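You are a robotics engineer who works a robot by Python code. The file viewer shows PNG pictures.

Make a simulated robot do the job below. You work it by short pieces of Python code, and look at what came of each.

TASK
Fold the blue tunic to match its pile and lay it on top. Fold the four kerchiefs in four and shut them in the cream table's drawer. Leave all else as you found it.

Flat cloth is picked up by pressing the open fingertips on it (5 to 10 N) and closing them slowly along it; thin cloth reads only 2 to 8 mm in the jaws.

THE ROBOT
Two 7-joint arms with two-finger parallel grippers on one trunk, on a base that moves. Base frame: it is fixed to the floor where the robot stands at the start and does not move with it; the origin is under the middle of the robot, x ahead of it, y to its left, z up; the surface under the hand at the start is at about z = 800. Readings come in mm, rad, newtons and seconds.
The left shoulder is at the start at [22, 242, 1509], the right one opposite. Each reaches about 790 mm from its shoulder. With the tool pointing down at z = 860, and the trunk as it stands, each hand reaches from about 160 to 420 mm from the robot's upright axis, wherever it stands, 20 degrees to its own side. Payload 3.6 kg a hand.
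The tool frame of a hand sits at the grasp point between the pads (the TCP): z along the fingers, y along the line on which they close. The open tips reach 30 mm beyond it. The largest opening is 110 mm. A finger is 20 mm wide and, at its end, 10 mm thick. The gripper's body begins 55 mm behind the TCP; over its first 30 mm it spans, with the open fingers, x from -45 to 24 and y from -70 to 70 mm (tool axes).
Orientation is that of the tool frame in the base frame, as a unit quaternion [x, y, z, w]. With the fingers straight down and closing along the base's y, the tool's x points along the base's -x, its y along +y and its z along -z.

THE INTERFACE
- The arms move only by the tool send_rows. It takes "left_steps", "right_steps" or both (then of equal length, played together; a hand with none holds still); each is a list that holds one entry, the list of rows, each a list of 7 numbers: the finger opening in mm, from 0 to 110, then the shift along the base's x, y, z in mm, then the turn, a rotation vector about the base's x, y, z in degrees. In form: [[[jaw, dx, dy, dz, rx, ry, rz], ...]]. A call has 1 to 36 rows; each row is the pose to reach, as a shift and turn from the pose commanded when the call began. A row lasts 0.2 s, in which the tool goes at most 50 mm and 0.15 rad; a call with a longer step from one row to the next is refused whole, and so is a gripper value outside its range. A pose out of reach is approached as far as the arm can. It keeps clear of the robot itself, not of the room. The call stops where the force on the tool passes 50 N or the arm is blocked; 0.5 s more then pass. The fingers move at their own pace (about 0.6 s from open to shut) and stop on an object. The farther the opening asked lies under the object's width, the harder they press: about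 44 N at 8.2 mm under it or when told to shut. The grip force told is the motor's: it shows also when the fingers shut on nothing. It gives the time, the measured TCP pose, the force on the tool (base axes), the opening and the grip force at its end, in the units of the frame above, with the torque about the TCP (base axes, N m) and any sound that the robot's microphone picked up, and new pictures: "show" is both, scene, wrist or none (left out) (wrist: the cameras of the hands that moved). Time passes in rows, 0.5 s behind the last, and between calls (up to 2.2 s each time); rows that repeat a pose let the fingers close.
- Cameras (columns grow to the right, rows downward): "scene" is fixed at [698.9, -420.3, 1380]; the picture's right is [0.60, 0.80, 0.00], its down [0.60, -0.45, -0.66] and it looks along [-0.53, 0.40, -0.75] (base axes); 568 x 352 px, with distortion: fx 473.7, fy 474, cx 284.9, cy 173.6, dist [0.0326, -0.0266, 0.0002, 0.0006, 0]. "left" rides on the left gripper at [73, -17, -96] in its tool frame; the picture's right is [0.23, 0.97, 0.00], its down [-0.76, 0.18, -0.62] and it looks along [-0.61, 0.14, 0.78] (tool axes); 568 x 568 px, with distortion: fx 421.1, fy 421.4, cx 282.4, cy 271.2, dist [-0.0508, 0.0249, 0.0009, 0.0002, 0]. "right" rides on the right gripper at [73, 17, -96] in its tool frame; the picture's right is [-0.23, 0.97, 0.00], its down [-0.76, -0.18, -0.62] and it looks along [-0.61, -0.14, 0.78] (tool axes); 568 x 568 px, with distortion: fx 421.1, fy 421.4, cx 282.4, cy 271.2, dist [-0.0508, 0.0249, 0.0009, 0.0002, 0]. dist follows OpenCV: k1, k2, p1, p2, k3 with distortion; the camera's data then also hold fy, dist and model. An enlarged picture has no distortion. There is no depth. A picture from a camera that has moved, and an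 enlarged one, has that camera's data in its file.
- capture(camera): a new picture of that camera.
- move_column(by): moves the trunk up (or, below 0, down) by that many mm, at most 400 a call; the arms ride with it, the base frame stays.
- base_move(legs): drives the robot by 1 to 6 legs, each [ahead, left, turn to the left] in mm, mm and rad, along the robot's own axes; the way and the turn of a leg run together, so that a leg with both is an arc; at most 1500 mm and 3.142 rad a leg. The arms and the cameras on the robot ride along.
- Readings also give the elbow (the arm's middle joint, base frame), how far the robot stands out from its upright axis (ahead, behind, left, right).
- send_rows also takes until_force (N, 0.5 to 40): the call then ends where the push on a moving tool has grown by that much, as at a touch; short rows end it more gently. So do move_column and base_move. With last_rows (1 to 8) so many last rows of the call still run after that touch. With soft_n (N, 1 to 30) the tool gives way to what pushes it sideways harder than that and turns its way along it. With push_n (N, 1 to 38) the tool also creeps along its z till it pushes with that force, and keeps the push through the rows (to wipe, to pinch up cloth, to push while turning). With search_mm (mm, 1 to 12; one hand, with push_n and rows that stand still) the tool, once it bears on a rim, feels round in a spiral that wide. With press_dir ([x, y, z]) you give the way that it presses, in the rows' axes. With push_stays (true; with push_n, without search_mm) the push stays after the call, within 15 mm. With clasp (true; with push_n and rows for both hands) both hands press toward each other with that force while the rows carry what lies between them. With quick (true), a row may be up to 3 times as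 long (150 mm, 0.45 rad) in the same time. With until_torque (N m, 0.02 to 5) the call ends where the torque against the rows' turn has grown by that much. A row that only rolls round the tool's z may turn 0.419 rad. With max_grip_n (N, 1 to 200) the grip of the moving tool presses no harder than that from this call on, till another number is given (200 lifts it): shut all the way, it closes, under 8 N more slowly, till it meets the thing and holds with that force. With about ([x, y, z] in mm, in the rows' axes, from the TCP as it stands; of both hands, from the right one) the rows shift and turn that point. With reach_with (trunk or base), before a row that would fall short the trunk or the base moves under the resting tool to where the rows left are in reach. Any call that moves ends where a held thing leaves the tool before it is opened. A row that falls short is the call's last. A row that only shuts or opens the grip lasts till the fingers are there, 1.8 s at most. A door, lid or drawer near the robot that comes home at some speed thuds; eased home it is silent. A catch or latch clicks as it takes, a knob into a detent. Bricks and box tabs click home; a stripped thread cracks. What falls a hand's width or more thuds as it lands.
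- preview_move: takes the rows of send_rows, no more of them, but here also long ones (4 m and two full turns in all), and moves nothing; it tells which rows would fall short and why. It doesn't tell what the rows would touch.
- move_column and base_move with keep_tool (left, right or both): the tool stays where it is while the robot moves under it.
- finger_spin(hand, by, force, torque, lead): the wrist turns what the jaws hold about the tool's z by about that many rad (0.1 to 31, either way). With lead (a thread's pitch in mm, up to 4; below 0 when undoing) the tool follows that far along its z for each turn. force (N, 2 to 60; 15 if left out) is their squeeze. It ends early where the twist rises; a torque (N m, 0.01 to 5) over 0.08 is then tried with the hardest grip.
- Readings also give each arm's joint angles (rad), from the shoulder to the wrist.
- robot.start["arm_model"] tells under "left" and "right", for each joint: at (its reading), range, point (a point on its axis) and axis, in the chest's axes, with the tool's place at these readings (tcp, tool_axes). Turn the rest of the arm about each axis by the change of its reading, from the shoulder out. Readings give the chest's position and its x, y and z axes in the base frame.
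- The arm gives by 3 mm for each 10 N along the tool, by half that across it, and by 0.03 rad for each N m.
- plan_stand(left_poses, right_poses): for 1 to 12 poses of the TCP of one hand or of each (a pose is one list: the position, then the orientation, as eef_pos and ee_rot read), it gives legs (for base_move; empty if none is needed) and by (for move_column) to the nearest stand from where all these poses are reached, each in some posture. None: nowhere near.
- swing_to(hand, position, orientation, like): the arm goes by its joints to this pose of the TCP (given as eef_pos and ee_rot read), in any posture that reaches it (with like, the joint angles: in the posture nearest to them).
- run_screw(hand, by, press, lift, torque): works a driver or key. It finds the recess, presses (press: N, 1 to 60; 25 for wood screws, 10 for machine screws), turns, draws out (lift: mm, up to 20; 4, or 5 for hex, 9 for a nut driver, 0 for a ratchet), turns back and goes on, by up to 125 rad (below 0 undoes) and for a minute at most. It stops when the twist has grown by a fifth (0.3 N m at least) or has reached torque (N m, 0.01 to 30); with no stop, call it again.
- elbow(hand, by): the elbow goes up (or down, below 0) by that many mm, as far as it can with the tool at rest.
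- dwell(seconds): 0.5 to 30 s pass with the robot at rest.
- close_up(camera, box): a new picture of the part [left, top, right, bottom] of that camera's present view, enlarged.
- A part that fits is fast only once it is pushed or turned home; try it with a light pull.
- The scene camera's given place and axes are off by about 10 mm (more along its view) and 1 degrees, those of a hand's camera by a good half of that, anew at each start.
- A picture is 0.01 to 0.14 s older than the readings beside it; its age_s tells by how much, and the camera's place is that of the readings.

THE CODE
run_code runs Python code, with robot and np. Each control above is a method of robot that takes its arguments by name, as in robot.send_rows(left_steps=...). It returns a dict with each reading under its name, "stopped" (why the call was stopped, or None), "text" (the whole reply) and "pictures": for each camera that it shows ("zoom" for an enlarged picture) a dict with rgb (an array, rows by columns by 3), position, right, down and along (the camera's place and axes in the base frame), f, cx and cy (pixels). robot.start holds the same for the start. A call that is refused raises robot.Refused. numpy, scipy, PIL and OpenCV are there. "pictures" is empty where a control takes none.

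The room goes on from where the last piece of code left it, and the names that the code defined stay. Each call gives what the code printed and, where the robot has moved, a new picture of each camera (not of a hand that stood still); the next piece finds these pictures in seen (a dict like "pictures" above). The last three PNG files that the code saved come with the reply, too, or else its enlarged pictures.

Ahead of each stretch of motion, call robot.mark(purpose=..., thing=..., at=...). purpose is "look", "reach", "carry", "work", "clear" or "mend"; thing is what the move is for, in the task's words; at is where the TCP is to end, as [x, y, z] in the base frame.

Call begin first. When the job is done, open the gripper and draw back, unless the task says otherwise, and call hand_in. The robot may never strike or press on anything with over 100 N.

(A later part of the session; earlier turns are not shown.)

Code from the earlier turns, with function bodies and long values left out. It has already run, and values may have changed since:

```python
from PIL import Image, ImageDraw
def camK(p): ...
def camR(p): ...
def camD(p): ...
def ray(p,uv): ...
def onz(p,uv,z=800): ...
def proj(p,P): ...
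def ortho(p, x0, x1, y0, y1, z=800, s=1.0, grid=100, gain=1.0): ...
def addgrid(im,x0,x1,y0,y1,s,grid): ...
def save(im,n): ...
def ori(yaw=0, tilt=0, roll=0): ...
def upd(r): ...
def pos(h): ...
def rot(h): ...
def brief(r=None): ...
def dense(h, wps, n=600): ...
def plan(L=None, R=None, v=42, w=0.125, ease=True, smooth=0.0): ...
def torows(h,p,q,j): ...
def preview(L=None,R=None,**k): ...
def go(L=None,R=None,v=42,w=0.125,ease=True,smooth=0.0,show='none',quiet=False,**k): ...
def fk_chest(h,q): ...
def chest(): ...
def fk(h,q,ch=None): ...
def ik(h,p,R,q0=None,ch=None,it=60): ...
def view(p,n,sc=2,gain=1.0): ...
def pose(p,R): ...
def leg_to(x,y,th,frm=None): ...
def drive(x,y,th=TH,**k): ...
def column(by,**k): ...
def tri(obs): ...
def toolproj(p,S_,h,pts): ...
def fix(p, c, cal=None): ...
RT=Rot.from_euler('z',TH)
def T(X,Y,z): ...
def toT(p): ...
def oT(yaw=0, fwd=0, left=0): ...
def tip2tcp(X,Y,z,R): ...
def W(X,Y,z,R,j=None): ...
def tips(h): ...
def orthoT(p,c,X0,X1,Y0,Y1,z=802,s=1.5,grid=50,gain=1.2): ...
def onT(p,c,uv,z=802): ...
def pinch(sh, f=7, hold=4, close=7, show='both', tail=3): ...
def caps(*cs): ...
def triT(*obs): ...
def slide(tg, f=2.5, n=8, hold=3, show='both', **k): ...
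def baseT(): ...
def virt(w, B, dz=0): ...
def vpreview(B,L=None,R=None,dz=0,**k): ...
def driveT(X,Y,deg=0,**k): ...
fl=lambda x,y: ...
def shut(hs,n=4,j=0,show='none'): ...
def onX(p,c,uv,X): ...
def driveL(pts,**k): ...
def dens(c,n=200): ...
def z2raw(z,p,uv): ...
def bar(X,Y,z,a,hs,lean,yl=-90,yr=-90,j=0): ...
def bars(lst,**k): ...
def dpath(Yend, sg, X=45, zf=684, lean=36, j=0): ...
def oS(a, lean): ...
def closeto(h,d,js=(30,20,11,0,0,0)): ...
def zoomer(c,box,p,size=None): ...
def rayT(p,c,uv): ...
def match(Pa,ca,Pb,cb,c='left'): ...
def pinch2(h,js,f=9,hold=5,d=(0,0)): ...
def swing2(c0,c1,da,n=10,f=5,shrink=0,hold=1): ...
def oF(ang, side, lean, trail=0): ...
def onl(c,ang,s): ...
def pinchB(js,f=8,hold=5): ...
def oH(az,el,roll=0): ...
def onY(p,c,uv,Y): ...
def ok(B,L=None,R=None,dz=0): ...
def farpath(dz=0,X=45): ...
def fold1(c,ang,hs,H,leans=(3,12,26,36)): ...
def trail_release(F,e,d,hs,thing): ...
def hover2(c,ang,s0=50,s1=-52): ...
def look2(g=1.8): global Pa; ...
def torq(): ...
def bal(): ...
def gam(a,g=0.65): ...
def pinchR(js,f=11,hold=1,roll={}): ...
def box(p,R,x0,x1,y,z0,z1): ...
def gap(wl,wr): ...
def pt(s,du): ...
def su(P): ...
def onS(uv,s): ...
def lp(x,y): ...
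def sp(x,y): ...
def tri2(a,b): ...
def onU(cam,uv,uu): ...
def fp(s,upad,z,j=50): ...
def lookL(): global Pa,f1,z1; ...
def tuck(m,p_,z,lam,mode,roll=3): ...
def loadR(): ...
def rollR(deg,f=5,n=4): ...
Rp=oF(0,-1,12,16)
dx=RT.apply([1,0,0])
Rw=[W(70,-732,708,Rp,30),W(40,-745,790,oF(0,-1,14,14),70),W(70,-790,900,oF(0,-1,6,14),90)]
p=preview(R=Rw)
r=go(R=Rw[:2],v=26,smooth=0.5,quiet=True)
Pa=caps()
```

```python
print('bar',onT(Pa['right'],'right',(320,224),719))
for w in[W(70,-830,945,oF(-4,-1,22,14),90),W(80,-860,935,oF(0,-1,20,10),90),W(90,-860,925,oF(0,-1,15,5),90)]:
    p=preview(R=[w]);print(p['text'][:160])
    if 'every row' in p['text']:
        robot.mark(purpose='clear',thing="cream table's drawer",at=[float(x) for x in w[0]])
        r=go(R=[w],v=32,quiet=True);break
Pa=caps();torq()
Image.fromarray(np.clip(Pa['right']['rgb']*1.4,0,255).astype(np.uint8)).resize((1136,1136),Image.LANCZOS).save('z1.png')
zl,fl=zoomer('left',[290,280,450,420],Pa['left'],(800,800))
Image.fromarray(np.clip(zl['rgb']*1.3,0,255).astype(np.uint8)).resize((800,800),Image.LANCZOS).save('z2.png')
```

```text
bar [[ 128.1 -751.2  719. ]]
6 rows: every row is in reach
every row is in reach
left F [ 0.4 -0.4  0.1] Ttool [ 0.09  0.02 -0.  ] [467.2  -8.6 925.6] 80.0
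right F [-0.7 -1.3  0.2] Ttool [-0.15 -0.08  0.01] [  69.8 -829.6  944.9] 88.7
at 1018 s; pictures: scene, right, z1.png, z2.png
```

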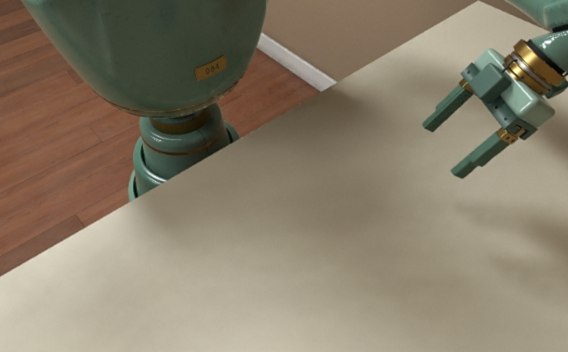

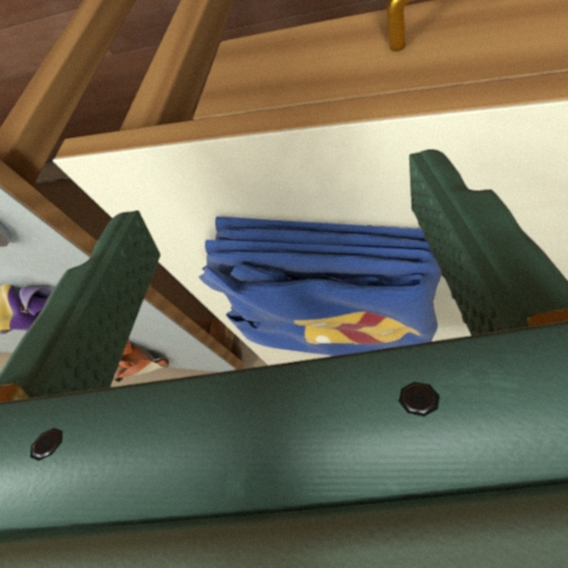

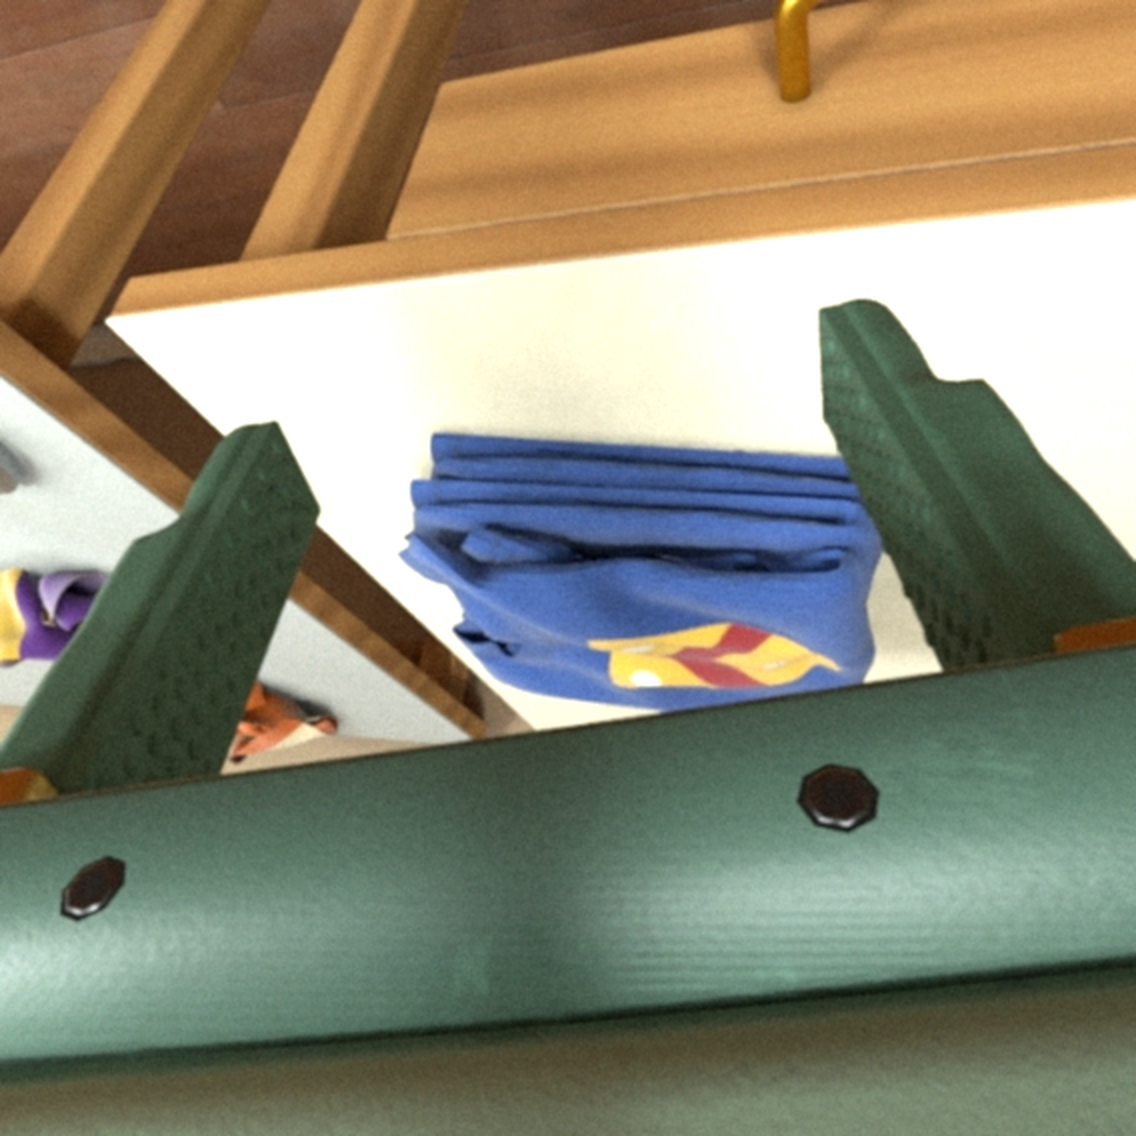

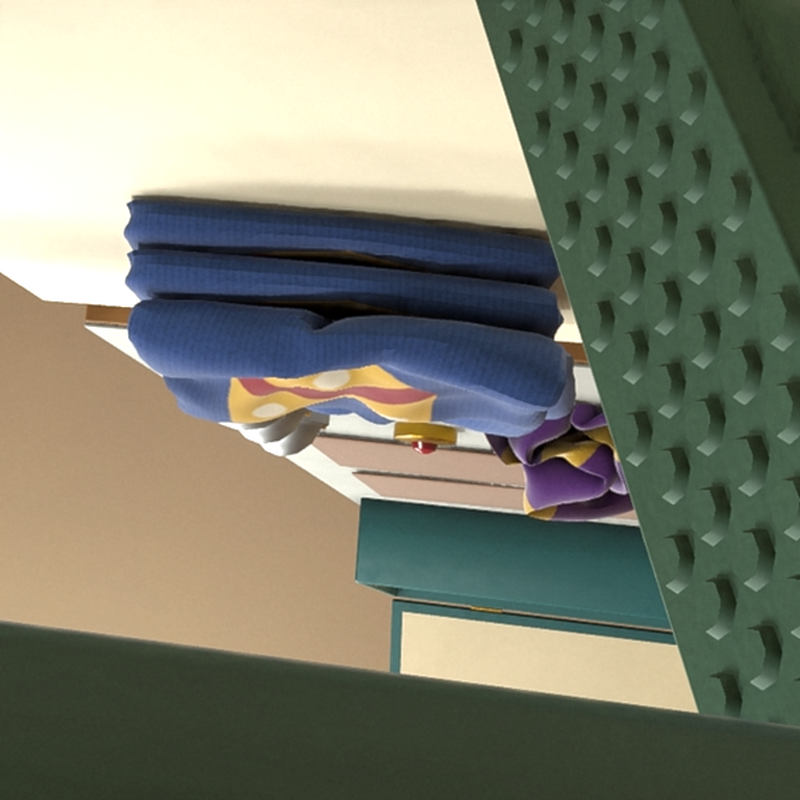

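Request:
hand_in()

```text
Handed in.
```

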